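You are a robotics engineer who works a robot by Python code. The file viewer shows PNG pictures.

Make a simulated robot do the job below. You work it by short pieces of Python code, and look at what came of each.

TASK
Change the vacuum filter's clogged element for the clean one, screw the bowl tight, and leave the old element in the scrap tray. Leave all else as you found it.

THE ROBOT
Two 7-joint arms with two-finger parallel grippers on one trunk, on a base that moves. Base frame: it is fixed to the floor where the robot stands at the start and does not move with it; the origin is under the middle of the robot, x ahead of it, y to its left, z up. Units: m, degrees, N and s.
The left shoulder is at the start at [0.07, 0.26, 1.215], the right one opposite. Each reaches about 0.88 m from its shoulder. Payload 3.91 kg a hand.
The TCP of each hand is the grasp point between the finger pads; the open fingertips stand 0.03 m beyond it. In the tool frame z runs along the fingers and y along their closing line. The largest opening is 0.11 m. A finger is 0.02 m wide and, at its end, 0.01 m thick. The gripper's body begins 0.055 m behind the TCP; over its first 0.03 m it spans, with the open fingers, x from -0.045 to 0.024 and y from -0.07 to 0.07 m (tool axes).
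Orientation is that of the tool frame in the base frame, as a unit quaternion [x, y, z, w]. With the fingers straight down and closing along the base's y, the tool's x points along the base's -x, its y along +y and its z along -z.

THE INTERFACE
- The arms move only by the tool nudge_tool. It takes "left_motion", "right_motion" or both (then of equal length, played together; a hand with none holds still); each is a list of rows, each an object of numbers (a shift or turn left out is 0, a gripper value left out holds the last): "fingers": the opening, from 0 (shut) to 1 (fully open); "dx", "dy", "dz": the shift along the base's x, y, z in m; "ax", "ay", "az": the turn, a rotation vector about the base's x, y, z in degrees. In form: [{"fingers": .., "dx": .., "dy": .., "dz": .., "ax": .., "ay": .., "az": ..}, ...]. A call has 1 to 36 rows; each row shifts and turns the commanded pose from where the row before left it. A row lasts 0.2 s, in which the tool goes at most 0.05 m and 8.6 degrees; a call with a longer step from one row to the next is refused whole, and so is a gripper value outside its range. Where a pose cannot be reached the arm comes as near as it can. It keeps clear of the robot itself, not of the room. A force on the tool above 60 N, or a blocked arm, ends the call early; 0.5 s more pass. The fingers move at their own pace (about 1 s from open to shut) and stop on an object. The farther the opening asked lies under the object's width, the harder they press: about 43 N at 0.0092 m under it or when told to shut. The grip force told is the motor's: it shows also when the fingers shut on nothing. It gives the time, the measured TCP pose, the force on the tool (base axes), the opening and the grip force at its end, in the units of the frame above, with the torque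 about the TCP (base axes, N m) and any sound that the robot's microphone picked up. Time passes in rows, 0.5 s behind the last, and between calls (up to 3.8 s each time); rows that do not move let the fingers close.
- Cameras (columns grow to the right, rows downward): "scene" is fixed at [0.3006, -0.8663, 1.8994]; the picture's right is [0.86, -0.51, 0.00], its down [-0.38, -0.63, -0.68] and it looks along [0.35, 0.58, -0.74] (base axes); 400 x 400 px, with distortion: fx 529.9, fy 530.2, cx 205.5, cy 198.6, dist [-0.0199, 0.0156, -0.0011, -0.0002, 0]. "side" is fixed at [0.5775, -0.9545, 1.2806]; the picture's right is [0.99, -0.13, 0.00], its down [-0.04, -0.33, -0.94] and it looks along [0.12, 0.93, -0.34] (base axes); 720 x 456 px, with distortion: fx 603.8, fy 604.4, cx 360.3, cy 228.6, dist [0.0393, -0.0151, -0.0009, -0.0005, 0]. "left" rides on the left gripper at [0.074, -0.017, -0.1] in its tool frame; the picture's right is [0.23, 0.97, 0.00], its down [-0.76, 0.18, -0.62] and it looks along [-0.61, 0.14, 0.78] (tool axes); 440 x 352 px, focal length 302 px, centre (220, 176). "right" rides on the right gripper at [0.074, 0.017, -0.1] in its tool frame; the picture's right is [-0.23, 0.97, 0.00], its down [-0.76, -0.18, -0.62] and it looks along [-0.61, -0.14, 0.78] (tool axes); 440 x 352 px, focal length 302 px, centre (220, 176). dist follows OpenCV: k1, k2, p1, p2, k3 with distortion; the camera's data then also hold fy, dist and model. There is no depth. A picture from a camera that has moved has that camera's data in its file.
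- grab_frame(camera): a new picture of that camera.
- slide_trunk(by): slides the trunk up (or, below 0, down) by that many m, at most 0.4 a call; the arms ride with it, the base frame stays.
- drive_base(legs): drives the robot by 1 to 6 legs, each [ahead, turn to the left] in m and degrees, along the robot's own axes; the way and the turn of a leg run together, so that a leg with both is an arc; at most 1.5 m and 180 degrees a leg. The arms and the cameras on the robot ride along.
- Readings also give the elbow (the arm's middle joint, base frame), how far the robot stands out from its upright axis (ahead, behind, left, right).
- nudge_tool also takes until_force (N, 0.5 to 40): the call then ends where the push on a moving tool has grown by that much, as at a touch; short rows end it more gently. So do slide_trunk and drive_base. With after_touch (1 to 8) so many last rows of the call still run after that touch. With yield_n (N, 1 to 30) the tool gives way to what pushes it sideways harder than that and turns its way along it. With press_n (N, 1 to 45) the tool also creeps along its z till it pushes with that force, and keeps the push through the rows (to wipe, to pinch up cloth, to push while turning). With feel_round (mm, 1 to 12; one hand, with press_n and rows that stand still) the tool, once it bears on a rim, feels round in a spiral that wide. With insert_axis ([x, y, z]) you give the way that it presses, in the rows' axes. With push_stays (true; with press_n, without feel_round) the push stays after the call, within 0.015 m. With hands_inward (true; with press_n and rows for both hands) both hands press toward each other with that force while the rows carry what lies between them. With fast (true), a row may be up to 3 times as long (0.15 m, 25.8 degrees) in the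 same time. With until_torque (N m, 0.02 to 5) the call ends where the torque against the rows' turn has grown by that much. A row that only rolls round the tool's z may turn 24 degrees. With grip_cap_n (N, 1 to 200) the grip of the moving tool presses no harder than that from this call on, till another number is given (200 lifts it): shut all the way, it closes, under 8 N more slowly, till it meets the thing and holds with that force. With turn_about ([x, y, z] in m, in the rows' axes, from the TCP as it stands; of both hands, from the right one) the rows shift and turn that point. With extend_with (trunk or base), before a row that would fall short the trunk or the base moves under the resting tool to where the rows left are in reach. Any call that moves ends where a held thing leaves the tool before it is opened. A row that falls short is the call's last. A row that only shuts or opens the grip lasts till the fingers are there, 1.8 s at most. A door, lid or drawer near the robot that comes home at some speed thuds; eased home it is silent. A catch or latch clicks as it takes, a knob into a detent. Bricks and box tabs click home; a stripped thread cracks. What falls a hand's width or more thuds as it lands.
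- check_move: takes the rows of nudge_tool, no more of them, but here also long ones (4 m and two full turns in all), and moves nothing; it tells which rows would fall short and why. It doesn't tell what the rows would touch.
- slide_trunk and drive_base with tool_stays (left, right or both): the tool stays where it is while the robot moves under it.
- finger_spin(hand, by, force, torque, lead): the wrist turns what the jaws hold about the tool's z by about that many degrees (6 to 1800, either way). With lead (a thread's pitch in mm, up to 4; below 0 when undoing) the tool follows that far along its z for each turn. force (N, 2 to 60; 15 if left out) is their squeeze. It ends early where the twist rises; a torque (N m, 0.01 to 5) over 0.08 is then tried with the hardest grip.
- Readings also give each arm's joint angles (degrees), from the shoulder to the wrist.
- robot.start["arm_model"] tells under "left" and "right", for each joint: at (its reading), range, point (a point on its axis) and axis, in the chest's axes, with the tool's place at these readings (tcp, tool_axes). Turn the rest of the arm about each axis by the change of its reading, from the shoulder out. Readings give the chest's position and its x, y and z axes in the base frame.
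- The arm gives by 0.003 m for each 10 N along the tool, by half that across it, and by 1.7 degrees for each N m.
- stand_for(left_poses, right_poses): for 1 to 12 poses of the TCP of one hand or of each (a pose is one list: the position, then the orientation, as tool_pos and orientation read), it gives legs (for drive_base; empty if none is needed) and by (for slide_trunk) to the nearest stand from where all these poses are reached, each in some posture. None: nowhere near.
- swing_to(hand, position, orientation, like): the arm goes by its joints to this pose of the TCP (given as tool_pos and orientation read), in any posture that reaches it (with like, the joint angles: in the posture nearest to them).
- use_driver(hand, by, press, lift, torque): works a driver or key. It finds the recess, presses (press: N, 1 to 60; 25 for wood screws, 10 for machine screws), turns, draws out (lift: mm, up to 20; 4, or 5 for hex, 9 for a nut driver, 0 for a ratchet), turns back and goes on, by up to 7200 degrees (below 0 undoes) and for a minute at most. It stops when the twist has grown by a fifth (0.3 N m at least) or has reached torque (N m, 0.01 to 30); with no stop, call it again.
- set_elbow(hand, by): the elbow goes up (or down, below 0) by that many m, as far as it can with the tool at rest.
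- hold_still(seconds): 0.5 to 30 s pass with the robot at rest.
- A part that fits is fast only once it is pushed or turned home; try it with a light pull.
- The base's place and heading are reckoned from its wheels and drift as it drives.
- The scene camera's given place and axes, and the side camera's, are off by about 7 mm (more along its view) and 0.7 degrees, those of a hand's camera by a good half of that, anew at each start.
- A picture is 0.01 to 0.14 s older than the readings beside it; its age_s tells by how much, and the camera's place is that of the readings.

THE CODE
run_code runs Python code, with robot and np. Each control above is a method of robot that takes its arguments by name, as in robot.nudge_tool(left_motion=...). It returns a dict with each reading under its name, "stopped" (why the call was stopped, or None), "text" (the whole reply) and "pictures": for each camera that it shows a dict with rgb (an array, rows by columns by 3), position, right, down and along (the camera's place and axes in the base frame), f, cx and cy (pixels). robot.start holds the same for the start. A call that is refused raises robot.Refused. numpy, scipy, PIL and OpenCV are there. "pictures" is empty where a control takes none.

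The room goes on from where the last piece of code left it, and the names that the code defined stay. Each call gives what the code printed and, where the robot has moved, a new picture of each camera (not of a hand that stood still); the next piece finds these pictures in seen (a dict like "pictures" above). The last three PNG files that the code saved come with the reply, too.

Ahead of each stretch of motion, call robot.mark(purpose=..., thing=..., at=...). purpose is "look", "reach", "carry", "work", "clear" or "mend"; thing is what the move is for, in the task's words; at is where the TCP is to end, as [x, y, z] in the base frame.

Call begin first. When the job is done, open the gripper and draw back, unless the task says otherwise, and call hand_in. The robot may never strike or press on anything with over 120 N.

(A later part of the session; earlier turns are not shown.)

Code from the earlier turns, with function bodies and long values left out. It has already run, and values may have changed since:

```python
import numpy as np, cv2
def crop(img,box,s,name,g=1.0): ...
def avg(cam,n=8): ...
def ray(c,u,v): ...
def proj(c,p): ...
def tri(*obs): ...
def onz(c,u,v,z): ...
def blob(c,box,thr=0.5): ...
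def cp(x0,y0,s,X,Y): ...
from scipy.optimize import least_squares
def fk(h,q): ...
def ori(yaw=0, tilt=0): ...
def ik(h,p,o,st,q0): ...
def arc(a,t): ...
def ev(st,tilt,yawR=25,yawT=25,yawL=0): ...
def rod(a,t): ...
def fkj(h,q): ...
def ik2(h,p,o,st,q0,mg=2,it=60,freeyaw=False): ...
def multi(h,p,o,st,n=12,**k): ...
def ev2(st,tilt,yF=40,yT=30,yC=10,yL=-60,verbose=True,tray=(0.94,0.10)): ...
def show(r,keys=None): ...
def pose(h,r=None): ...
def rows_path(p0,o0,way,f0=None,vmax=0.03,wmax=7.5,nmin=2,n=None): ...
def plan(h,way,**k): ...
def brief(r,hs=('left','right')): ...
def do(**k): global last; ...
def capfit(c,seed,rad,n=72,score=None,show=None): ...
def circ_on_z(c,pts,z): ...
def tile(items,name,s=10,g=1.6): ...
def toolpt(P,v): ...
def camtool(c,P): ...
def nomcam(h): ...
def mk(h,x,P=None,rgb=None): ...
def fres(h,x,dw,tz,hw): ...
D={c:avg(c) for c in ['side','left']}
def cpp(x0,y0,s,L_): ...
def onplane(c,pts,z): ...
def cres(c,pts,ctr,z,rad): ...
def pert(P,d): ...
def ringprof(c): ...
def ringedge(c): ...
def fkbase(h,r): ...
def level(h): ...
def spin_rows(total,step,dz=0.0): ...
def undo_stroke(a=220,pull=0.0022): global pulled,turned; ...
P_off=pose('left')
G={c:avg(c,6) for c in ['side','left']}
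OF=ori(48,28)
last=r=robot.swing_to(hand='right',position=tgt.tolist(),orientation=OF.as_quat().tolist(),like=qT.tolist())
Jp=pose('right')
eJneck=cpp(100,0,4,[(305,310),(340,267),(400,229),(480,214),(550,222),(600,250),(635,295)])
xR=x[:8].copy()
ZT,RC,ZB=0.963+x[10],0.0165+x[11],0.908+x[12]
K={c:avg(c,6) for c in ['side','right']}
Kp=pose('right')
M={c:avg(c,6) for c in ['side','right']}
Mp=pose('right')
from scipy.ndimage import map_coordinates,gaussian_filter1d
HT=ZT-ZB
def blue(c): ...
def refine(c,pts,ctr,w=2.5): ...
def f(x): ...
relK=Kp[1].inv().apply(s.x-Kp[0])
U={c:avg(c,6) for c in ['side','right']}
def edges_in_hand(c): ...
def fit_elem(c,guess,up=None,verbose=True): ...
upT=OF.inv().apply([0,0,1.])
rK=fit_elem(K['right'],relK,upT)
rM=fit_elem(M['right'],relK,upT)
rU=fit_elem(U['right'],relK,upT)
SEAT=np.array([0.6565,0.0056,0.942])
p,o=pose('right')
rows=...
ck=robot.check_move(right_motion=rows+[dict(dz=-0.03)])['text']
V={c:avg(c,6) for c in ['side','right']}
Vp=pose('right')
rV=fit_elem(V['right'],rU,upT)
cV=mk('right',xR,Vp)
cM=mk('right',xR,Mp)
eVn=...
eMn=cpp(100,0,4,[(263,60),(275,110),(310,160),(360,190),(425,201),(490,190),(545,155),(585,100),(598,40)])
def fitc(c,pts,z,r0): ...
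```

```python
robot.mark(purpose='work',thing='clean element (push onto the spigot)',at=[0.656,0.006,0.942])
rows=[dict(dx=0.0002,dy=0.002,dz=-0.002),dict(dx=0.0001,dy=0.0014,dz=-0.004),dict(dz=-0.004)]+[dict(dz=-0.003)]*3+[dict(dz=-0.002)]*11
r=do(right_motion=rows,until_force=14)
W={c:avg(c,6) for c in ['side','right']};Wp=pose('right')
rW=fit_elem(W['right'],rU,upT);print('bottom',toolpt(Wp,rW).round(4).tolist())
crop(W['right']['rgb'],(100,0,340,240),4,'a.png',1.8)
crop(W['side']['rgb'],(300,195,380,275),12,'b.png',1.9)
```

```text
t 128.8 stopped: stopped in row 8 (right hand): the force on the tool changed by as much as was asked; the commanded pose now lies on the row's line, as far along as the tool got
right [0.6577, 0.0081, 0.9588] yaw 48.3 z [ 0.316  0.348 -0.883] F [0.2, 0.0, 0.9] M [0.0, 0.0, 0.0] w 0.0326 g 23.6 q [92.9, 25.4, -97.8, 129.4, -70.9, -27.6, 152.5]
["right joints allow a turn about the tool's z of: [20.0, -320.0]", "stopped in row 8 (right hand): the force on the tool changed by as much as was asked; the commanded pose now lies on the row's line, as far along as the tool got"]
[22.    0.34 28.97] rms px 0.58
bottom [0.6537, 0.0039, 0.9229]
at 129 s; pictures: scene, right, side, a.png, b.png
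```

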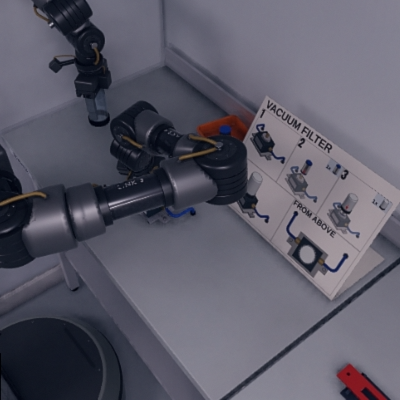

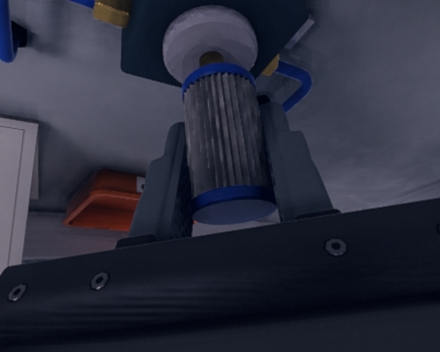

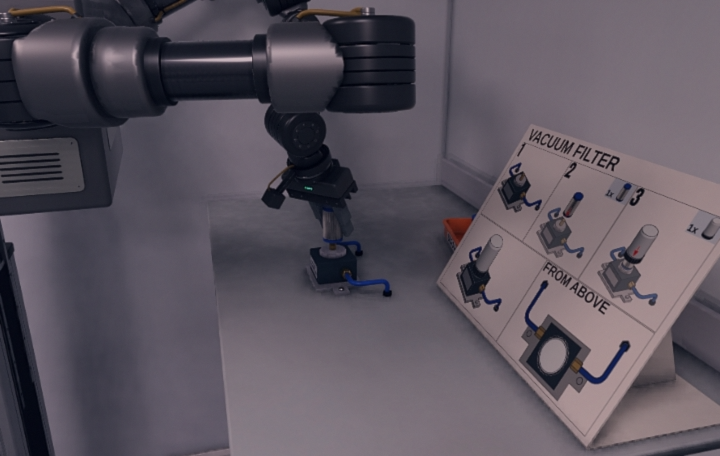

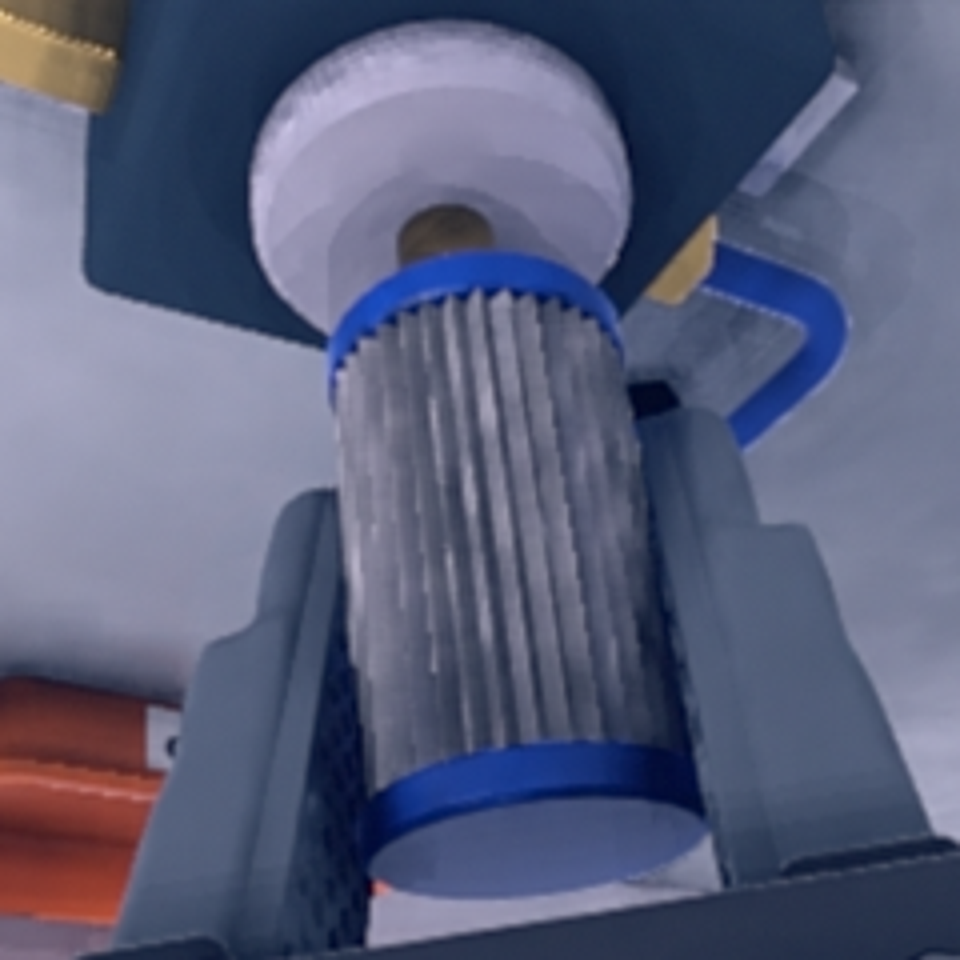

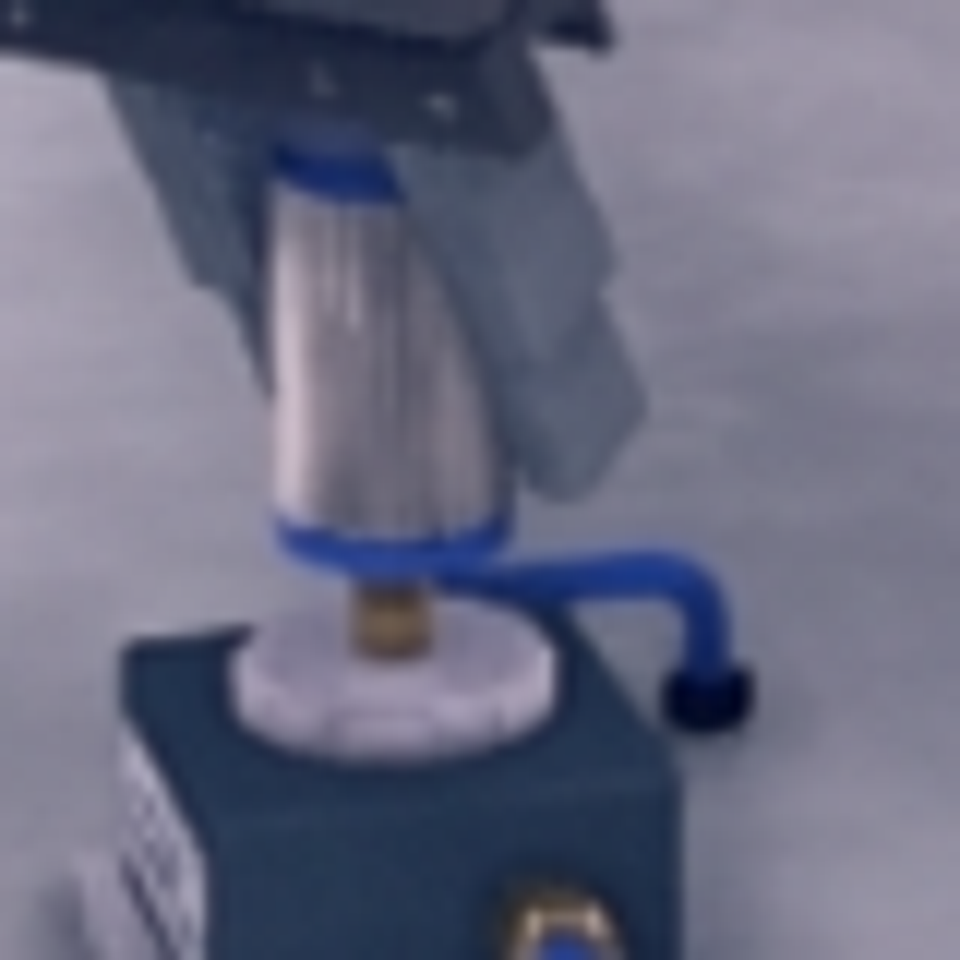

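```python
cW=mk('right',xR,Wp)
eWn=cpp(100,0,4,[(253,225),(265,268),(295,310),(325,335),(603,285),(622,250),(632,205),(290,150),(350,106),(440,86),(520,97),(580,133)])
sW=cpp(100,0,4,[(398,243),(413,215),(447,204),(477,213),(492,235)])
for z in (0.905,0.9062,0.9075):
    print(z,'neck',fitc(cW,eWn,z,0.022),'spigot',fitc(cW,sW,z,0.0055))
print('bottom',toolpt(Wp,rW).round(4).tolist(),toolpt(Wp,rV).round(4).tolist())
print(fkbase('right',last))
# side camera: element's bottom cap vs spigot
def lr(c,v,u0,u1,score):
    a=c['rgb'].astype(float);m=score(a)[v,u0:u1];return m.round(2)
for nm,c in (('W',W['side']),('V',V['side'])):
    m=blue(c)
    rows_=range(237,243) if nm=='W' else range(230,236)
    print(nm,np.array([m[v,320:346] for v in rows_]).max(0).round(2))
print('K',np.array([blue(K['side'])[v,320:346] for v in range(246,253)]).max(0).round(2))
```

```text
0.905 neck ([0.655, 0.0032, 0.0219], np.float64(0.0005)) spigot ([0.6547, 0.003, 0.0056], np.float64(6e-05))
0.9062 neck ([0.654, 0.0024, 0.0217], np.float64(0.0005)) spigot ([0.6538, 0.0022, 0.0056], np.float64(6e-05))
0.9075 neck ([0.653, 0.0015, 0.0214], np.float64(0.00049)) spigot ([0.6527, 0.0013, 0.0055], np.float64(6e-05))
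bottom [0.6537, 0.0039, 0.9229] [0.654, 0.0042, 0.9227]
([0.6556, 0.0084, 0.9585], [0.3162, 0.3488, -0.8822])
W [0.13 0.16 0.26 0.5  0.77 0.96 1.02 0.99 1.02 1.04 1.01 1.01 0.99 1.01 1.   1.   1.01 1.06 1.03 1.03 1.   0.85 0.74 0.78 0.83 0.89]
V [0.13 0.18 0.3  0.58 0.89 0.93 0.94 1.05 1.07 1.04 1.02 1.02 0.99 1.02 1.01 1.04 1.06 1.03 0.96 0.95 0.89 0.73 0.43 0.24 0.19 0.17]
K [0.31 0.27 0.37 0.66 1.01 1.03 1.01 1.09 1.03 1.01 1.03 1.02 1.03 1.05 1.04 1.08 1.05 1.07 1.   1.   0.99 0.82 0.52 0.39 0.48 0.58]
at 129 s; pictures: none, as the robot has not moved
```

```python
r=do(right_motion=[dict(dx=-0.0002,dy=-0.001),dict(dx=-0.0001,dy=-0.001)])
r=do(right_motion=[dict()]*5,press_n=18,feel_round=3,insert_axis=[0,0,-1])
X={c:avg(c,6) for c in ['side','right']};Xp=pose('right')
rX=fit_elem(X['right'],rU,upT);print('bottom',toolpt(Xp,rX).round(4).tolist())
crop(X['right']['rgb'],(100,0,340,240),4,'a.png',1.8)
crop(X['side']['rgb'],(300,195,380,275),12,'b.png',1.9)
```

```text
t 129.7 stopped: None
right [0.6556, 0.005, 0.9565] yaw 48.1 z [ 0.311  0.351 -0.883] F [-0.7, 0.1, 0.1] M [0.01, 0.03, -0.05] w 0.0326 g 23.9 q [92.5, 26.1, -97.6, 129.6, -70.6, -27.5, 152.0]
["right joints allow a turn about the tool's z of: [20.0, -320.0]"]
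t 132.6 stopped: stopped in row 5 (right hand): it sank and bears again, or is held from two sides; the commanded pose is now the measured one
right [0.6561, 0.006, 0.9419] yaw 48.2 z [ 0.313  0.346 -0.884] F [0.6, -0.7, 0.2] M [-0.02, 0.02, -0.03] w 0.0326 g 24.0 q [90.5, 25.8, -98.3, 128.7, -70.3, -29.7, 150.7]
["right joints allow a turn about the tool's z of: [20.0, -320.0]", 'the right tool went since the first touch: [0.0001, -0.0001, -0.0007]', 'heard: snap', 'stopped in row 5 (right hand): it sank and bears again, or is held from two sides; the commanded pose is now the measured one']
[21.62  0.28 29.4 ] rms px 0.62
bottom [0.6524, 0.0021, 0.9058]
at 133 s; pictures: scene, right, side, a.png, b.png
```

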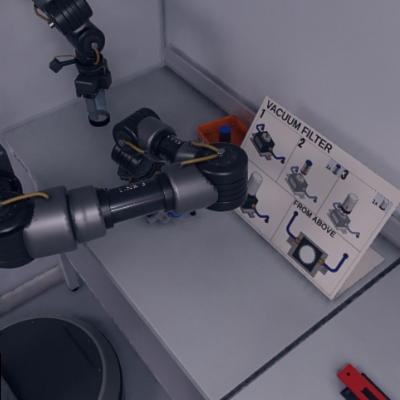

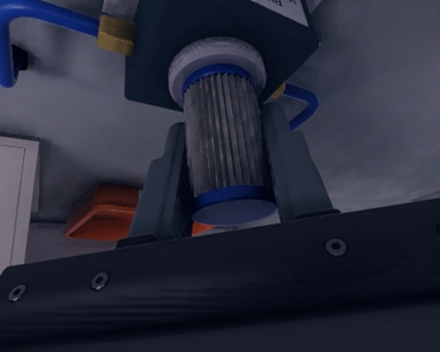

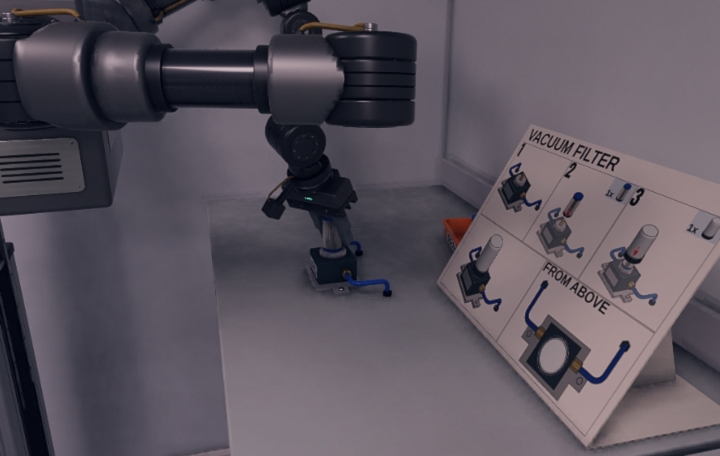

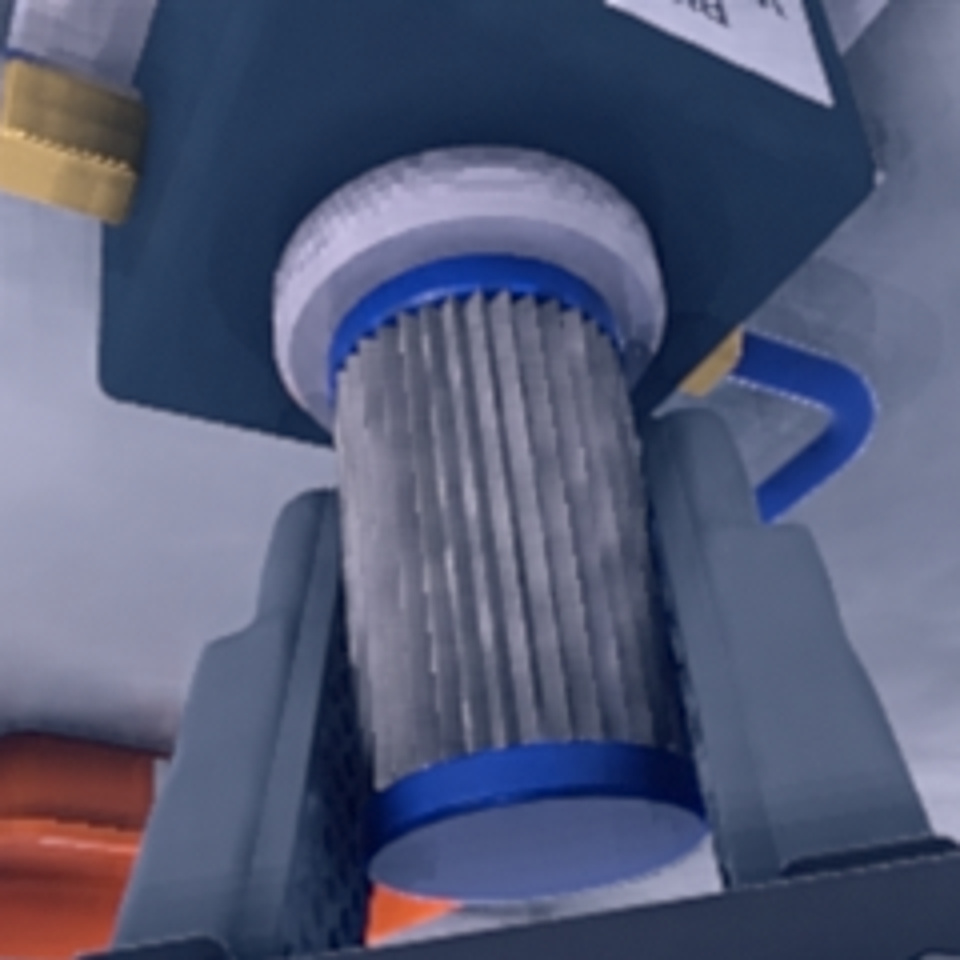

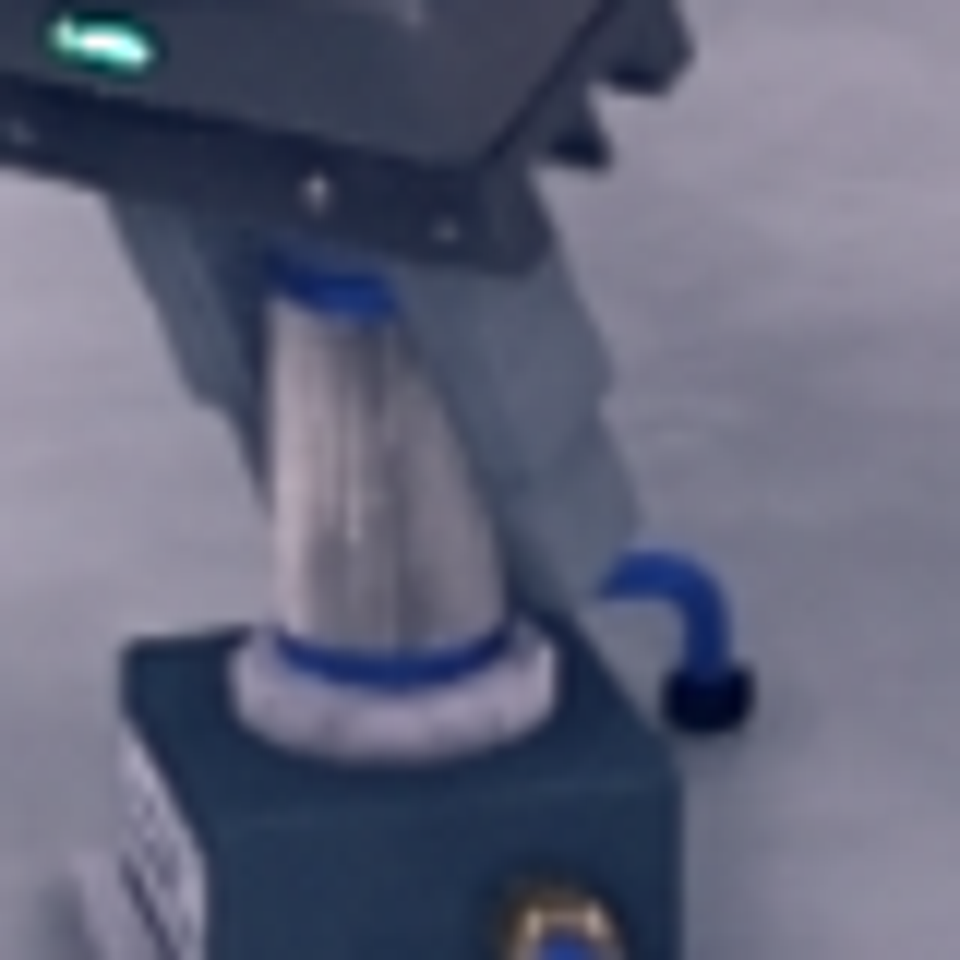

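```python
p,o=pose('right');zc=o.apply([0,0,1])
PR=[0.74,-0.27,1.09]
rowsR=[dict(fingers=0.55)]+plan('right',[(p-0.03*zc+[0,0,0.04],o,None),([0.66,-0.07,1.05],o,None),(PR,ori(42,28),None)],vmax=0.035)
ck=robot.check_move(right_motion=rowsR)['text'];print(ck)
robot.mark(purpose='clear',thing='clean element',at=PR)
r=do(right_motion=rowsR)
Y0=avg('side',6)
if not r['stopped']:
    robot.mark(purpose='carry',thing="vacuum filter's bowl back on",at=[0.654,0.004,0.957])
    OL=ori(-41.7,0)
    r=do(left_motion=plan('left',[([0.648,0.04,1.058],OL,None),([0.654,0.004,1.05],OL,None),([0.654,0.004,1.03],OL,None)],vmax=0.03))
Y={c:avg(c,6) for c in ['side','left']};Yp=pose('left')
crop(Y['left']['rgb'],(100,0,340,240),4,'a.png',1.8)
crop(Y['side']['rgb'],(290,160,380,275),9,'b.png',1.9)
crop(Y0['rgb'],(290,190,410,310),8,'c.png',1.9)
```

```text
every row is in reach
t 136.3 stopped: None
right [0.7398, -0.2717, 1.0898] yaw 42.1 z [ 0.349  0.314 -0.883] F [0.4, -0.1, -0.2] M [0.02, 0.02, 0.01] w 0.0604 g 0.0 q [111.2, 69.7, -92.8, 120.3, -74.6, 5.1, 111.9]
["right joints allow a turn about the tool's z of: [60.0, -280.0]"]
t 138.9 stopped: None
left [0.6542, 0.0032, 1.0303] yaw -41.9 z [ 0.003  0.001 -1.   ] F [0.5, -0.6, 0.9] M [-0.02, 0.01, -0.02] w 0.0492 g 42.9 q [114.3, -15.4, -108.0, 83.4, -67.9, 25.8, 137.9]
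["left joints allow a turn about the tool's z of: [110.0, -40.0]"]
at 139 s; pictures: scene, right, left, side, a.png, b.png, c.png
```

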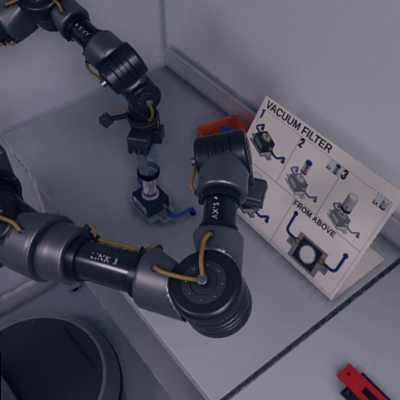

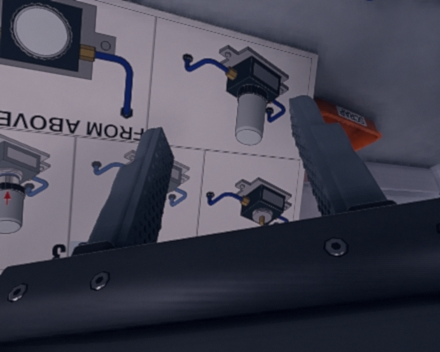

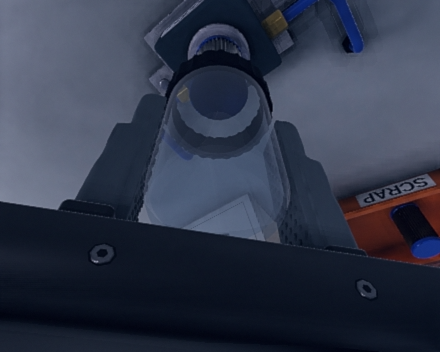

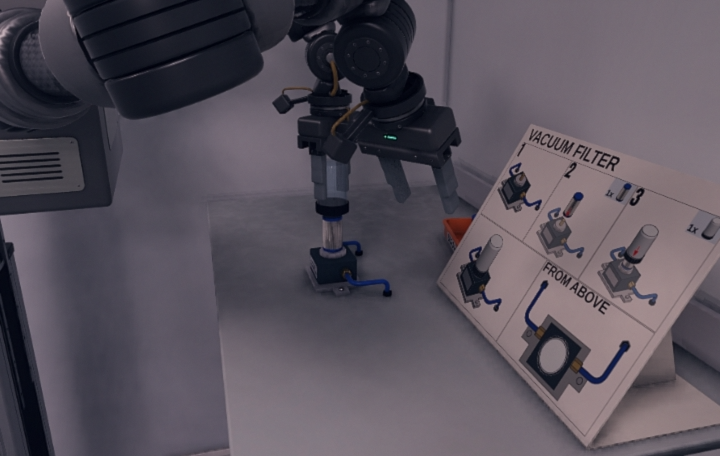

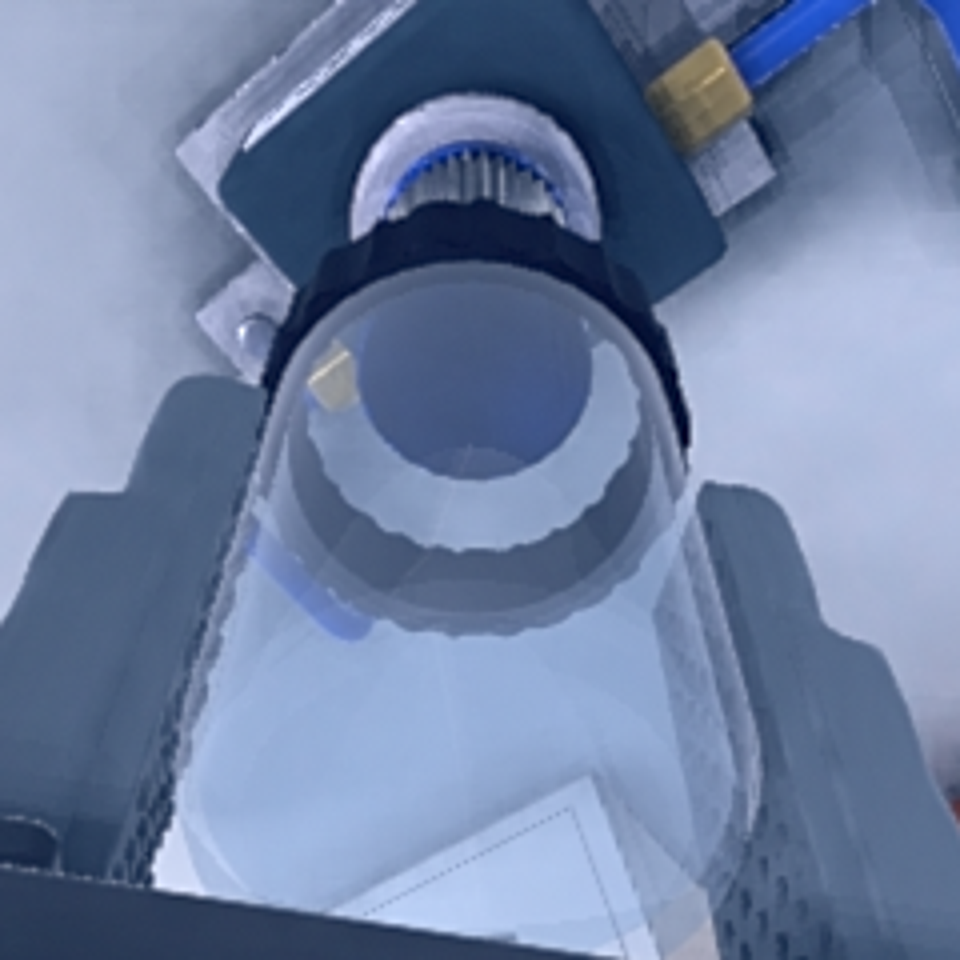

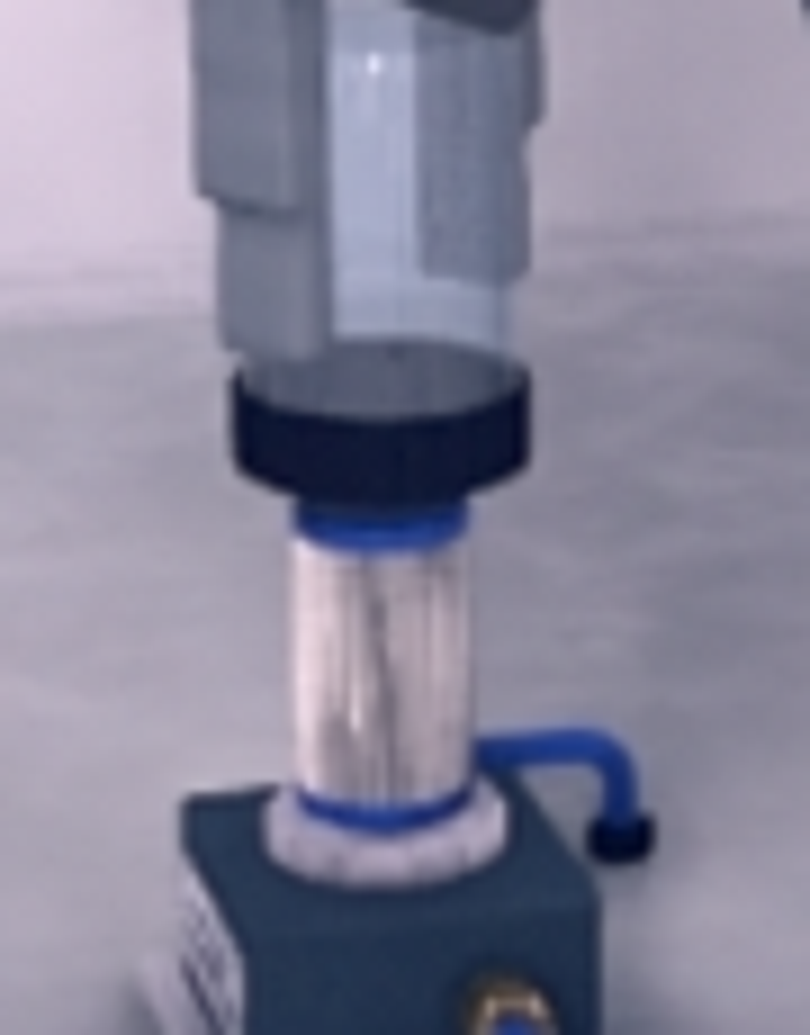

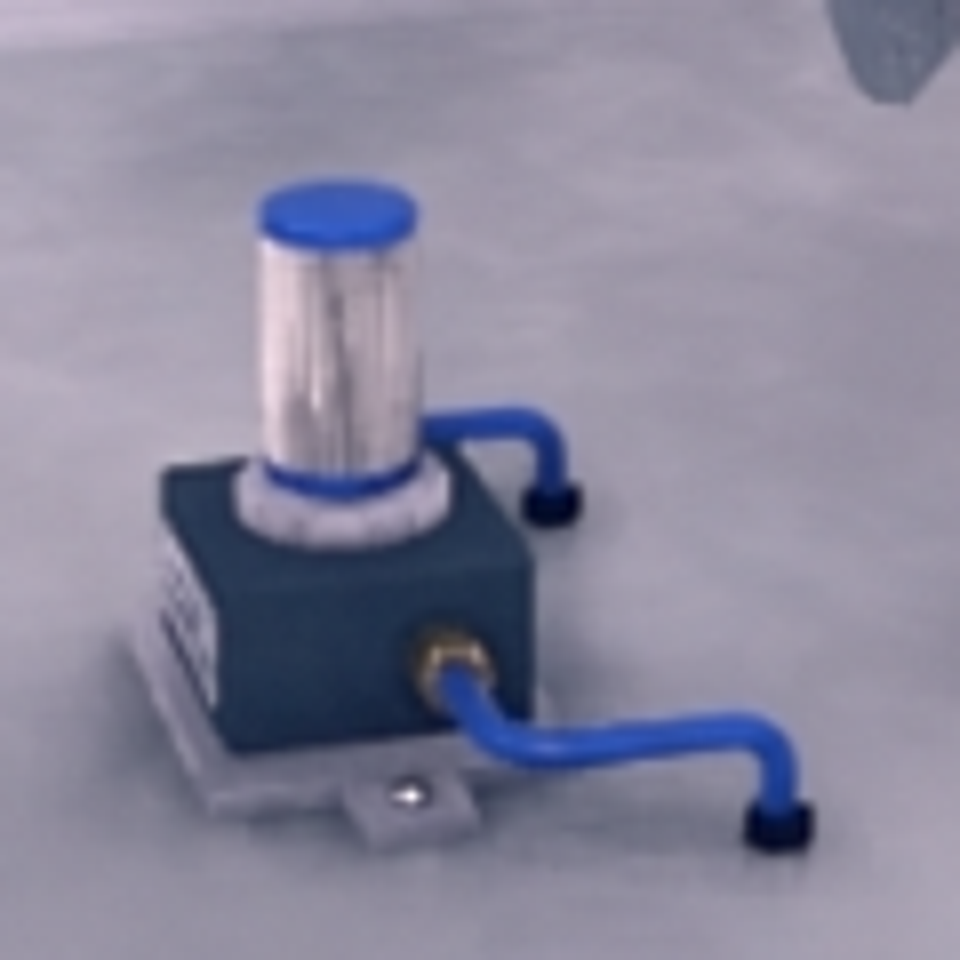

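```python
r=do(left_motion=plan('left',[([0.654,0.0038,0.966],OL,None)],vmax=0.013))
Z={c:avg(c,6) for c in ['side','left']};Zp=pose('left')
print(P_off[0].tolist(),P_off[1].apply([0,0,1]))
tile([(Z['left']['rgb'],(150,30,290,230)),(G['left']['rgb'],(150,30,290,230))],'a.png',s=4,g=2.0)
tile([(Z['side']['rgb'],(305,200,360,270)),(G['side']['rgb'],(305,200,360,270))],'b.png',s=10,g=2.0)
```

```text
t 140.7 stopped: None
left [0.6525, 0.0023, 0.9646] yaw -41.3 z [ 0.001  0.002 -1.   ] F [-0.3, -0.1, 0.0] M [0.0, 0.01, 0.03] w 0.0492 g 43.2 q [106.7, -16.6, -111.4, 82.8, -65.7, 19.0, 138.8]
["left joints allow a turn about the tool's z of: [100.0, -40.0]"]
[0.6539, 0.0041, 0.9592] [-0.005  0.004 -1.   ]
at 141 s; pictures: scene, left, side, a.png, b.png
```

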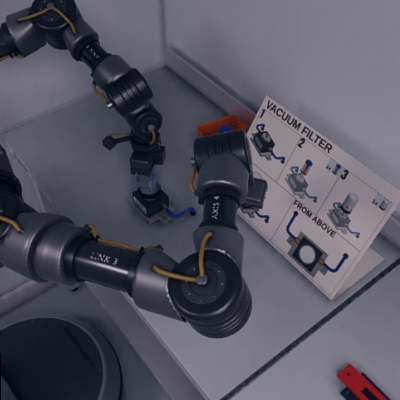

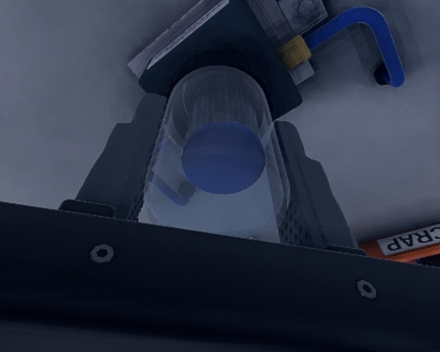

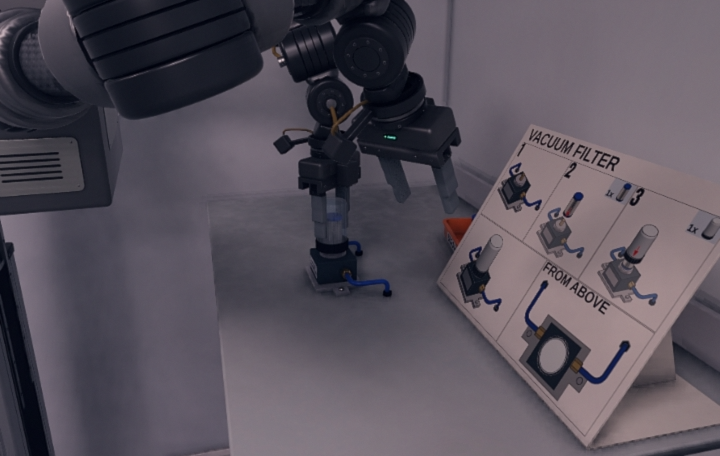

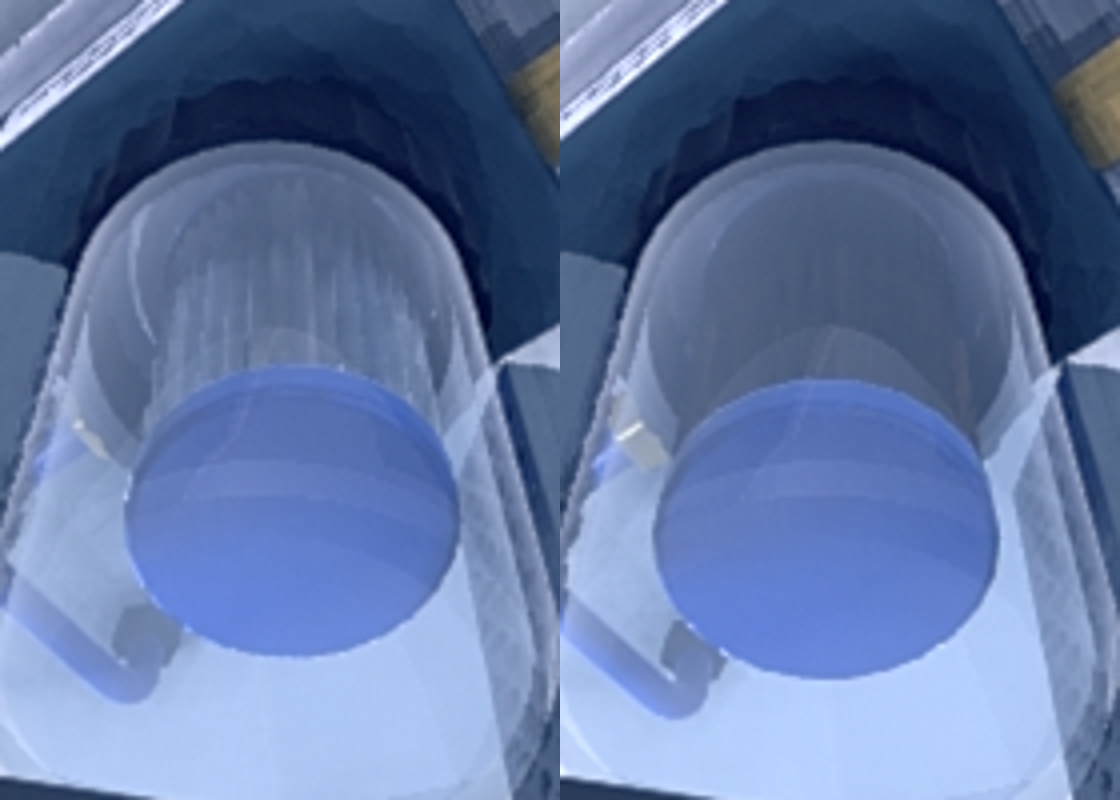

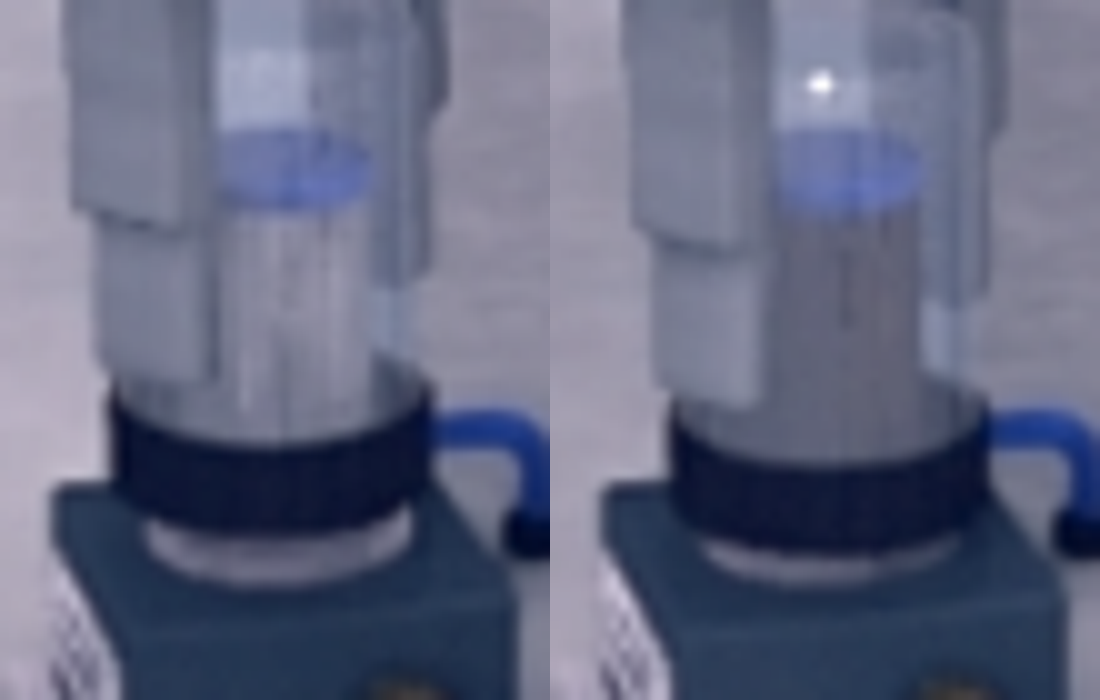

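```python
rows=[dict(dx=0.0007,dy=0.001),dict(dx=0.0005,dy=0.0007),dict(dz=-0.001)]+[dict(dz=-0.0012)]*10
r=do(left_motion=rows,until_force=5)
Z={c:avg(c,6) for c in ['side','left']};Zp=pose('left')
print(ringedge(Z['side']))
tile([(Z['left']['rgb'],(150,30,290,230)),(G['left']['rgb'],(150,30,290,230))],'a.png',s=4,g=2.0)
tile([(Z['side']['rgb'],(305,200,360,270)),(G['side']['rgb'],(305,200,360,270))],'b.png',s=10,g=2.0)
```

```text
t 143.1 stopped: stopped in row 9 (left hand): the force on the tool changed by as much as was asked; the commanded pose now lies on the row's line, as far along as the tool got
left [0.6532, 0.0051, 0.9587] yaw -41.5 z [-0.004 -0.    -1.   ] F [-7.9, -3.9, 0.2] M [1.17, -1.03, -0.03] w 0.0497 g 43.0 q [105.9, -16.5, -111.9, 82.3, -65.6, 18.8, 138.0]
["left joints allow a turn about the tool's z of: [110.0, -40.0]", "stopped in row 9 (left hand): the force on the tool changed by as much as was asked; the commanded pose now lies on the row's line, as far along as the tool got"]
246.65944229707344
at 143 s; pictures: scene, left, side, a.png, b.png
```

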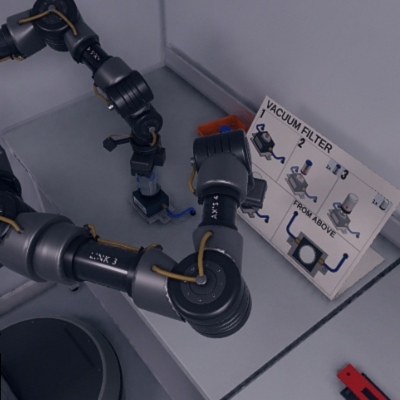

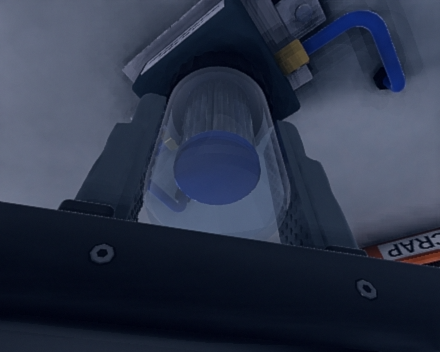

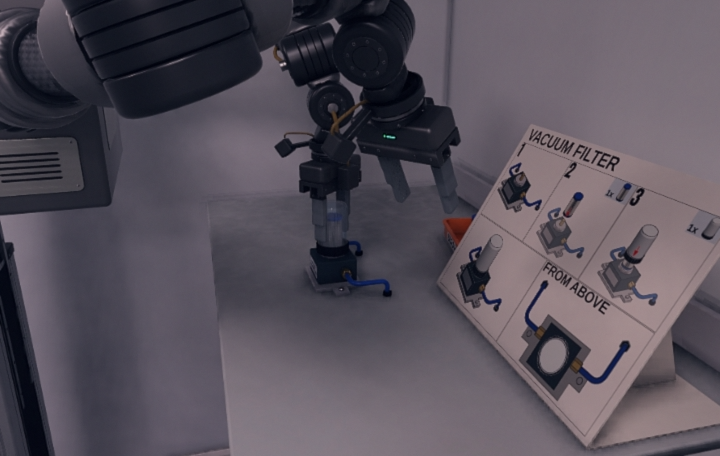

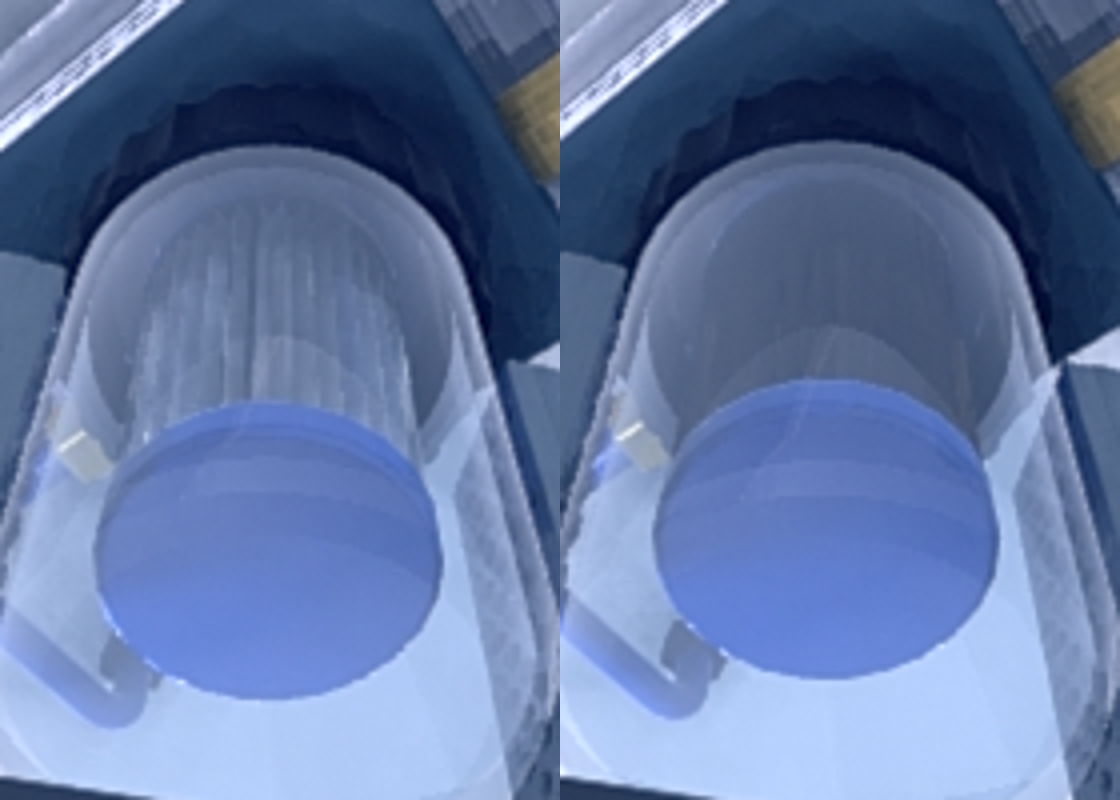

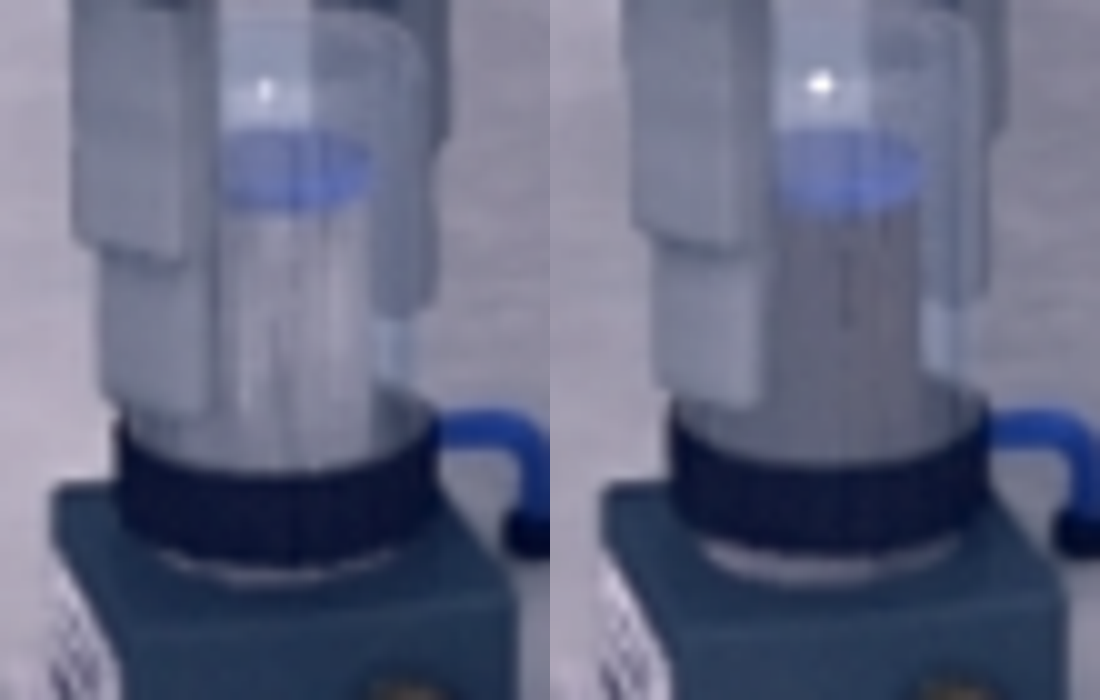

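```python
for i in range(4):
    g=robot.grab_frame(camera='left');print({k:g[k] for k in g if k in('time_s','left_wrist_force','left_moment','left_tool_pos','left_width')})
print(fkbase('left',last))
print(list(g.keys()))
```

```text
{}
{}
{}
{}
([0.6536, 0.0048, 0.9586], [-0.0038, 0.0002, -1.0])
['stopped', 'text', 'taken', 'pictures']
at 143 s; pictures: none, as the robot has not moved
```

```python
last=r=robot.hold_still(seconds=0.5);brief(r,['left']);print(r.get('left_mean force'))
```

```text
t 143.6 stopped: None
left [0.6531, 0.0049, 0.9584] yaw -41.5 z [-0.003  0.003 -1.   ] F [-4.3, 4.0, -1.3] M [-1.76, 1.05, 0.06] w 0.0497 g 43.0 q [105.9, -16.7, -112.0, 82.2, -65.7, 18.9, 138.1]
[]
[-3.19, 1.6, -0.7]
at 144 s; pictures: scene, side
```

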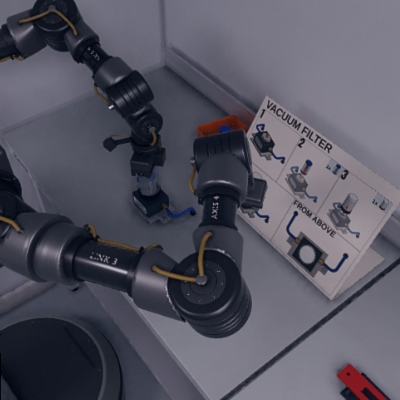

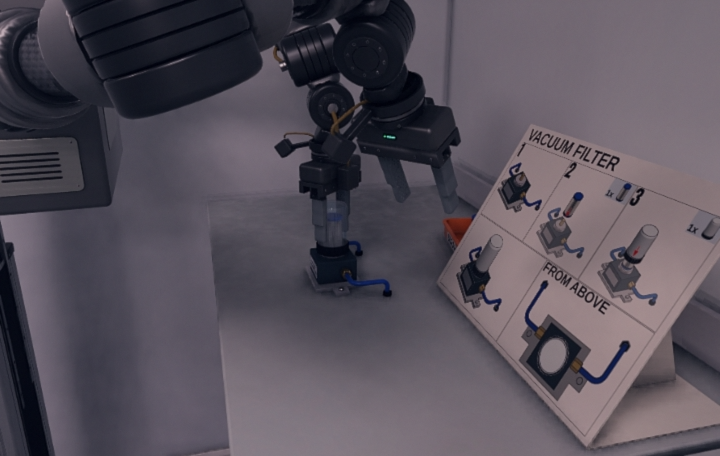

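```python
robot.mark(purpose='work',thing="vacuum filter's bowl (screw on)",at=[0.6535,0.0045,0.953])
rows=[dict(dx=-0.0002,dz=-0.001,az=-3)]+spin_rows(-217,18,-217/360*0.0015)+[dict(),dict()]
r=do(left_motion=rows,until_torque=0.4);print(r.get('left_mean force'))
Z=avg('side',6);print(ringedge(Z))
tile([(Z['rgb'],(305,200,360,270)),(G['side']['rgb'],(305,200,360,270))],'b.png',s=10,g=2.0)
```

```text
t 147.2 stopped: None
left [0.6553, 0.0027, 0.9546] yaw 98.4 z [-0.001 -0.002 -1.   ] F [-7.2, -5.5, -1.5] M [0.94, -0.72, 0.0] w 0.0495 g 42.8 q [110.6, -18.3, -119.3, 84.3, -55.5, 22.9, -77.5]
["left joints allow a turn about the tool's z of: [70.0, -260.0]"]
[-3.24, -2.44, -2.81]
247.19893746616134
at 147 s; pictures: scene, left, side, b.png
```

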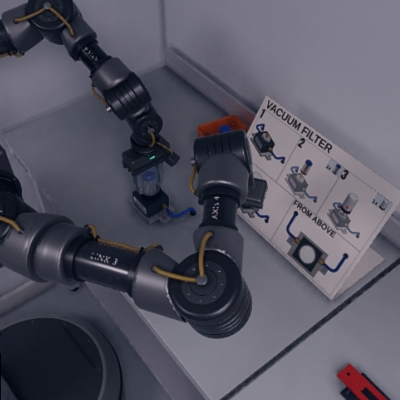

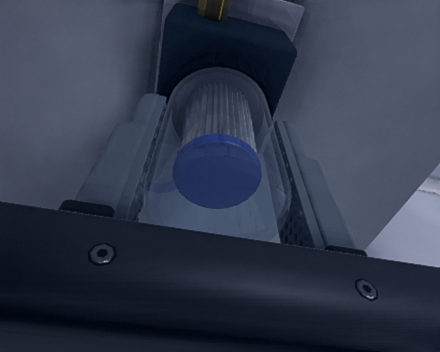

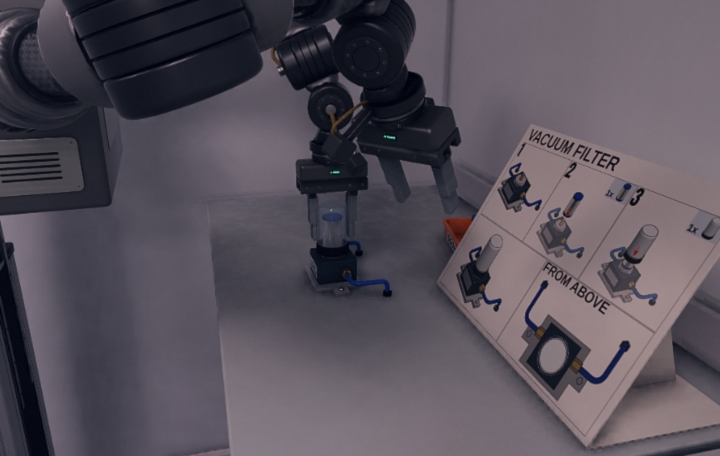

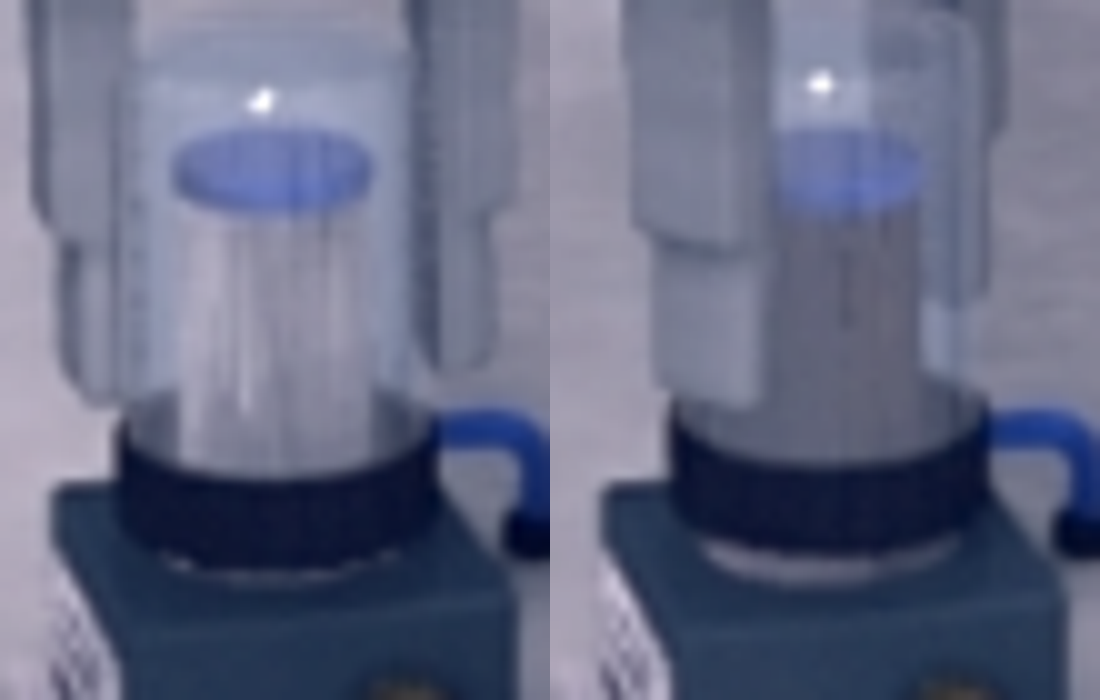

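```python
done_=220
def in_stroke(a=220,lim=0.3,first=None):
    global done_
    rows=[dict(fingers=0.6)]+([first] if first else [])+spin_rows(a,22)+[dict(fingers=0.0)]+spin_rows(-a,20,-a/360*0.0015)+[dict(),dict()]
    r=do(left_motion=rows,until_torque=lim);done_+=a
    print(done_,r.get('left_mean force'),ringedge(avg('side',4)))
    return r
r=in_stroke(first=dict(dx=-0.0004,dy=-0.0002))
for i in range(2):
    if r['stopped'] or abs(r['left_moment'][2])>0.15 or np.linalg.norm(r['left_mean force'])>12: break
    r=in_stroke()
Z=avg('side',6)
tile([(Z['rgb'],(305,200,360,270)),(D['side']['rgb'],(305,200,360,270))],'b.png',s=10,g=2.0)
```

```text
t 154.5 stopped: None
left [0.6537, 0.0036, 0.9538] yaw 98.3 z [ 0.003  0.    -1.   ] F [-1.2, 0.7, 0.4] M [-0.02, 0.04, -0.04] w 0.051 g 43.1 q [111.2, -18.6, -120.4, 84.8, -54.3, 23.0, -76.7]
["left joints allow a turn about the tool's z of: [60.0, -260.0]"]
440 [-1.33, -0.95, 0.72] 247.66983695652175
t 161.1 stopped: None
left [0.6531, 0.0047, 0.9543] yaw 98.2 z [ 0.002 -0.001 -1.   ] F [-3.1, 1.3, -0.1] M [-0.04, -0.07, 0.06] w 0.0505 g 42.7 q [110.9, -18.5, -120.1, 84.6, -54.7, 23.0, -77.1]
["left joints allow a turn about the tool's z of: [60.0, -260.0]"]
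660 [-3.1, 1.62, 0.17] 248.31078268109908
t 168.0 stopped: None
left [0.6549, 0.003, 0.9534] yaw 98.4 z [-0.003 -0.    -1.   ] F [-6.2, -3.9, -0.1] M [0.3, 0.16, -0.02] w 0.0496 g 43.0 q [109.8, -18.2, -118.9, 84.0, -56.4, 22.3, -77.9]
["left joints allow a turn about the tool's z of: [60.0, -260.0]"]
880 [-4.19, -0.83, 0.32] 248.7350588235294
at 168 s; pictures: scene, side, b.png
```

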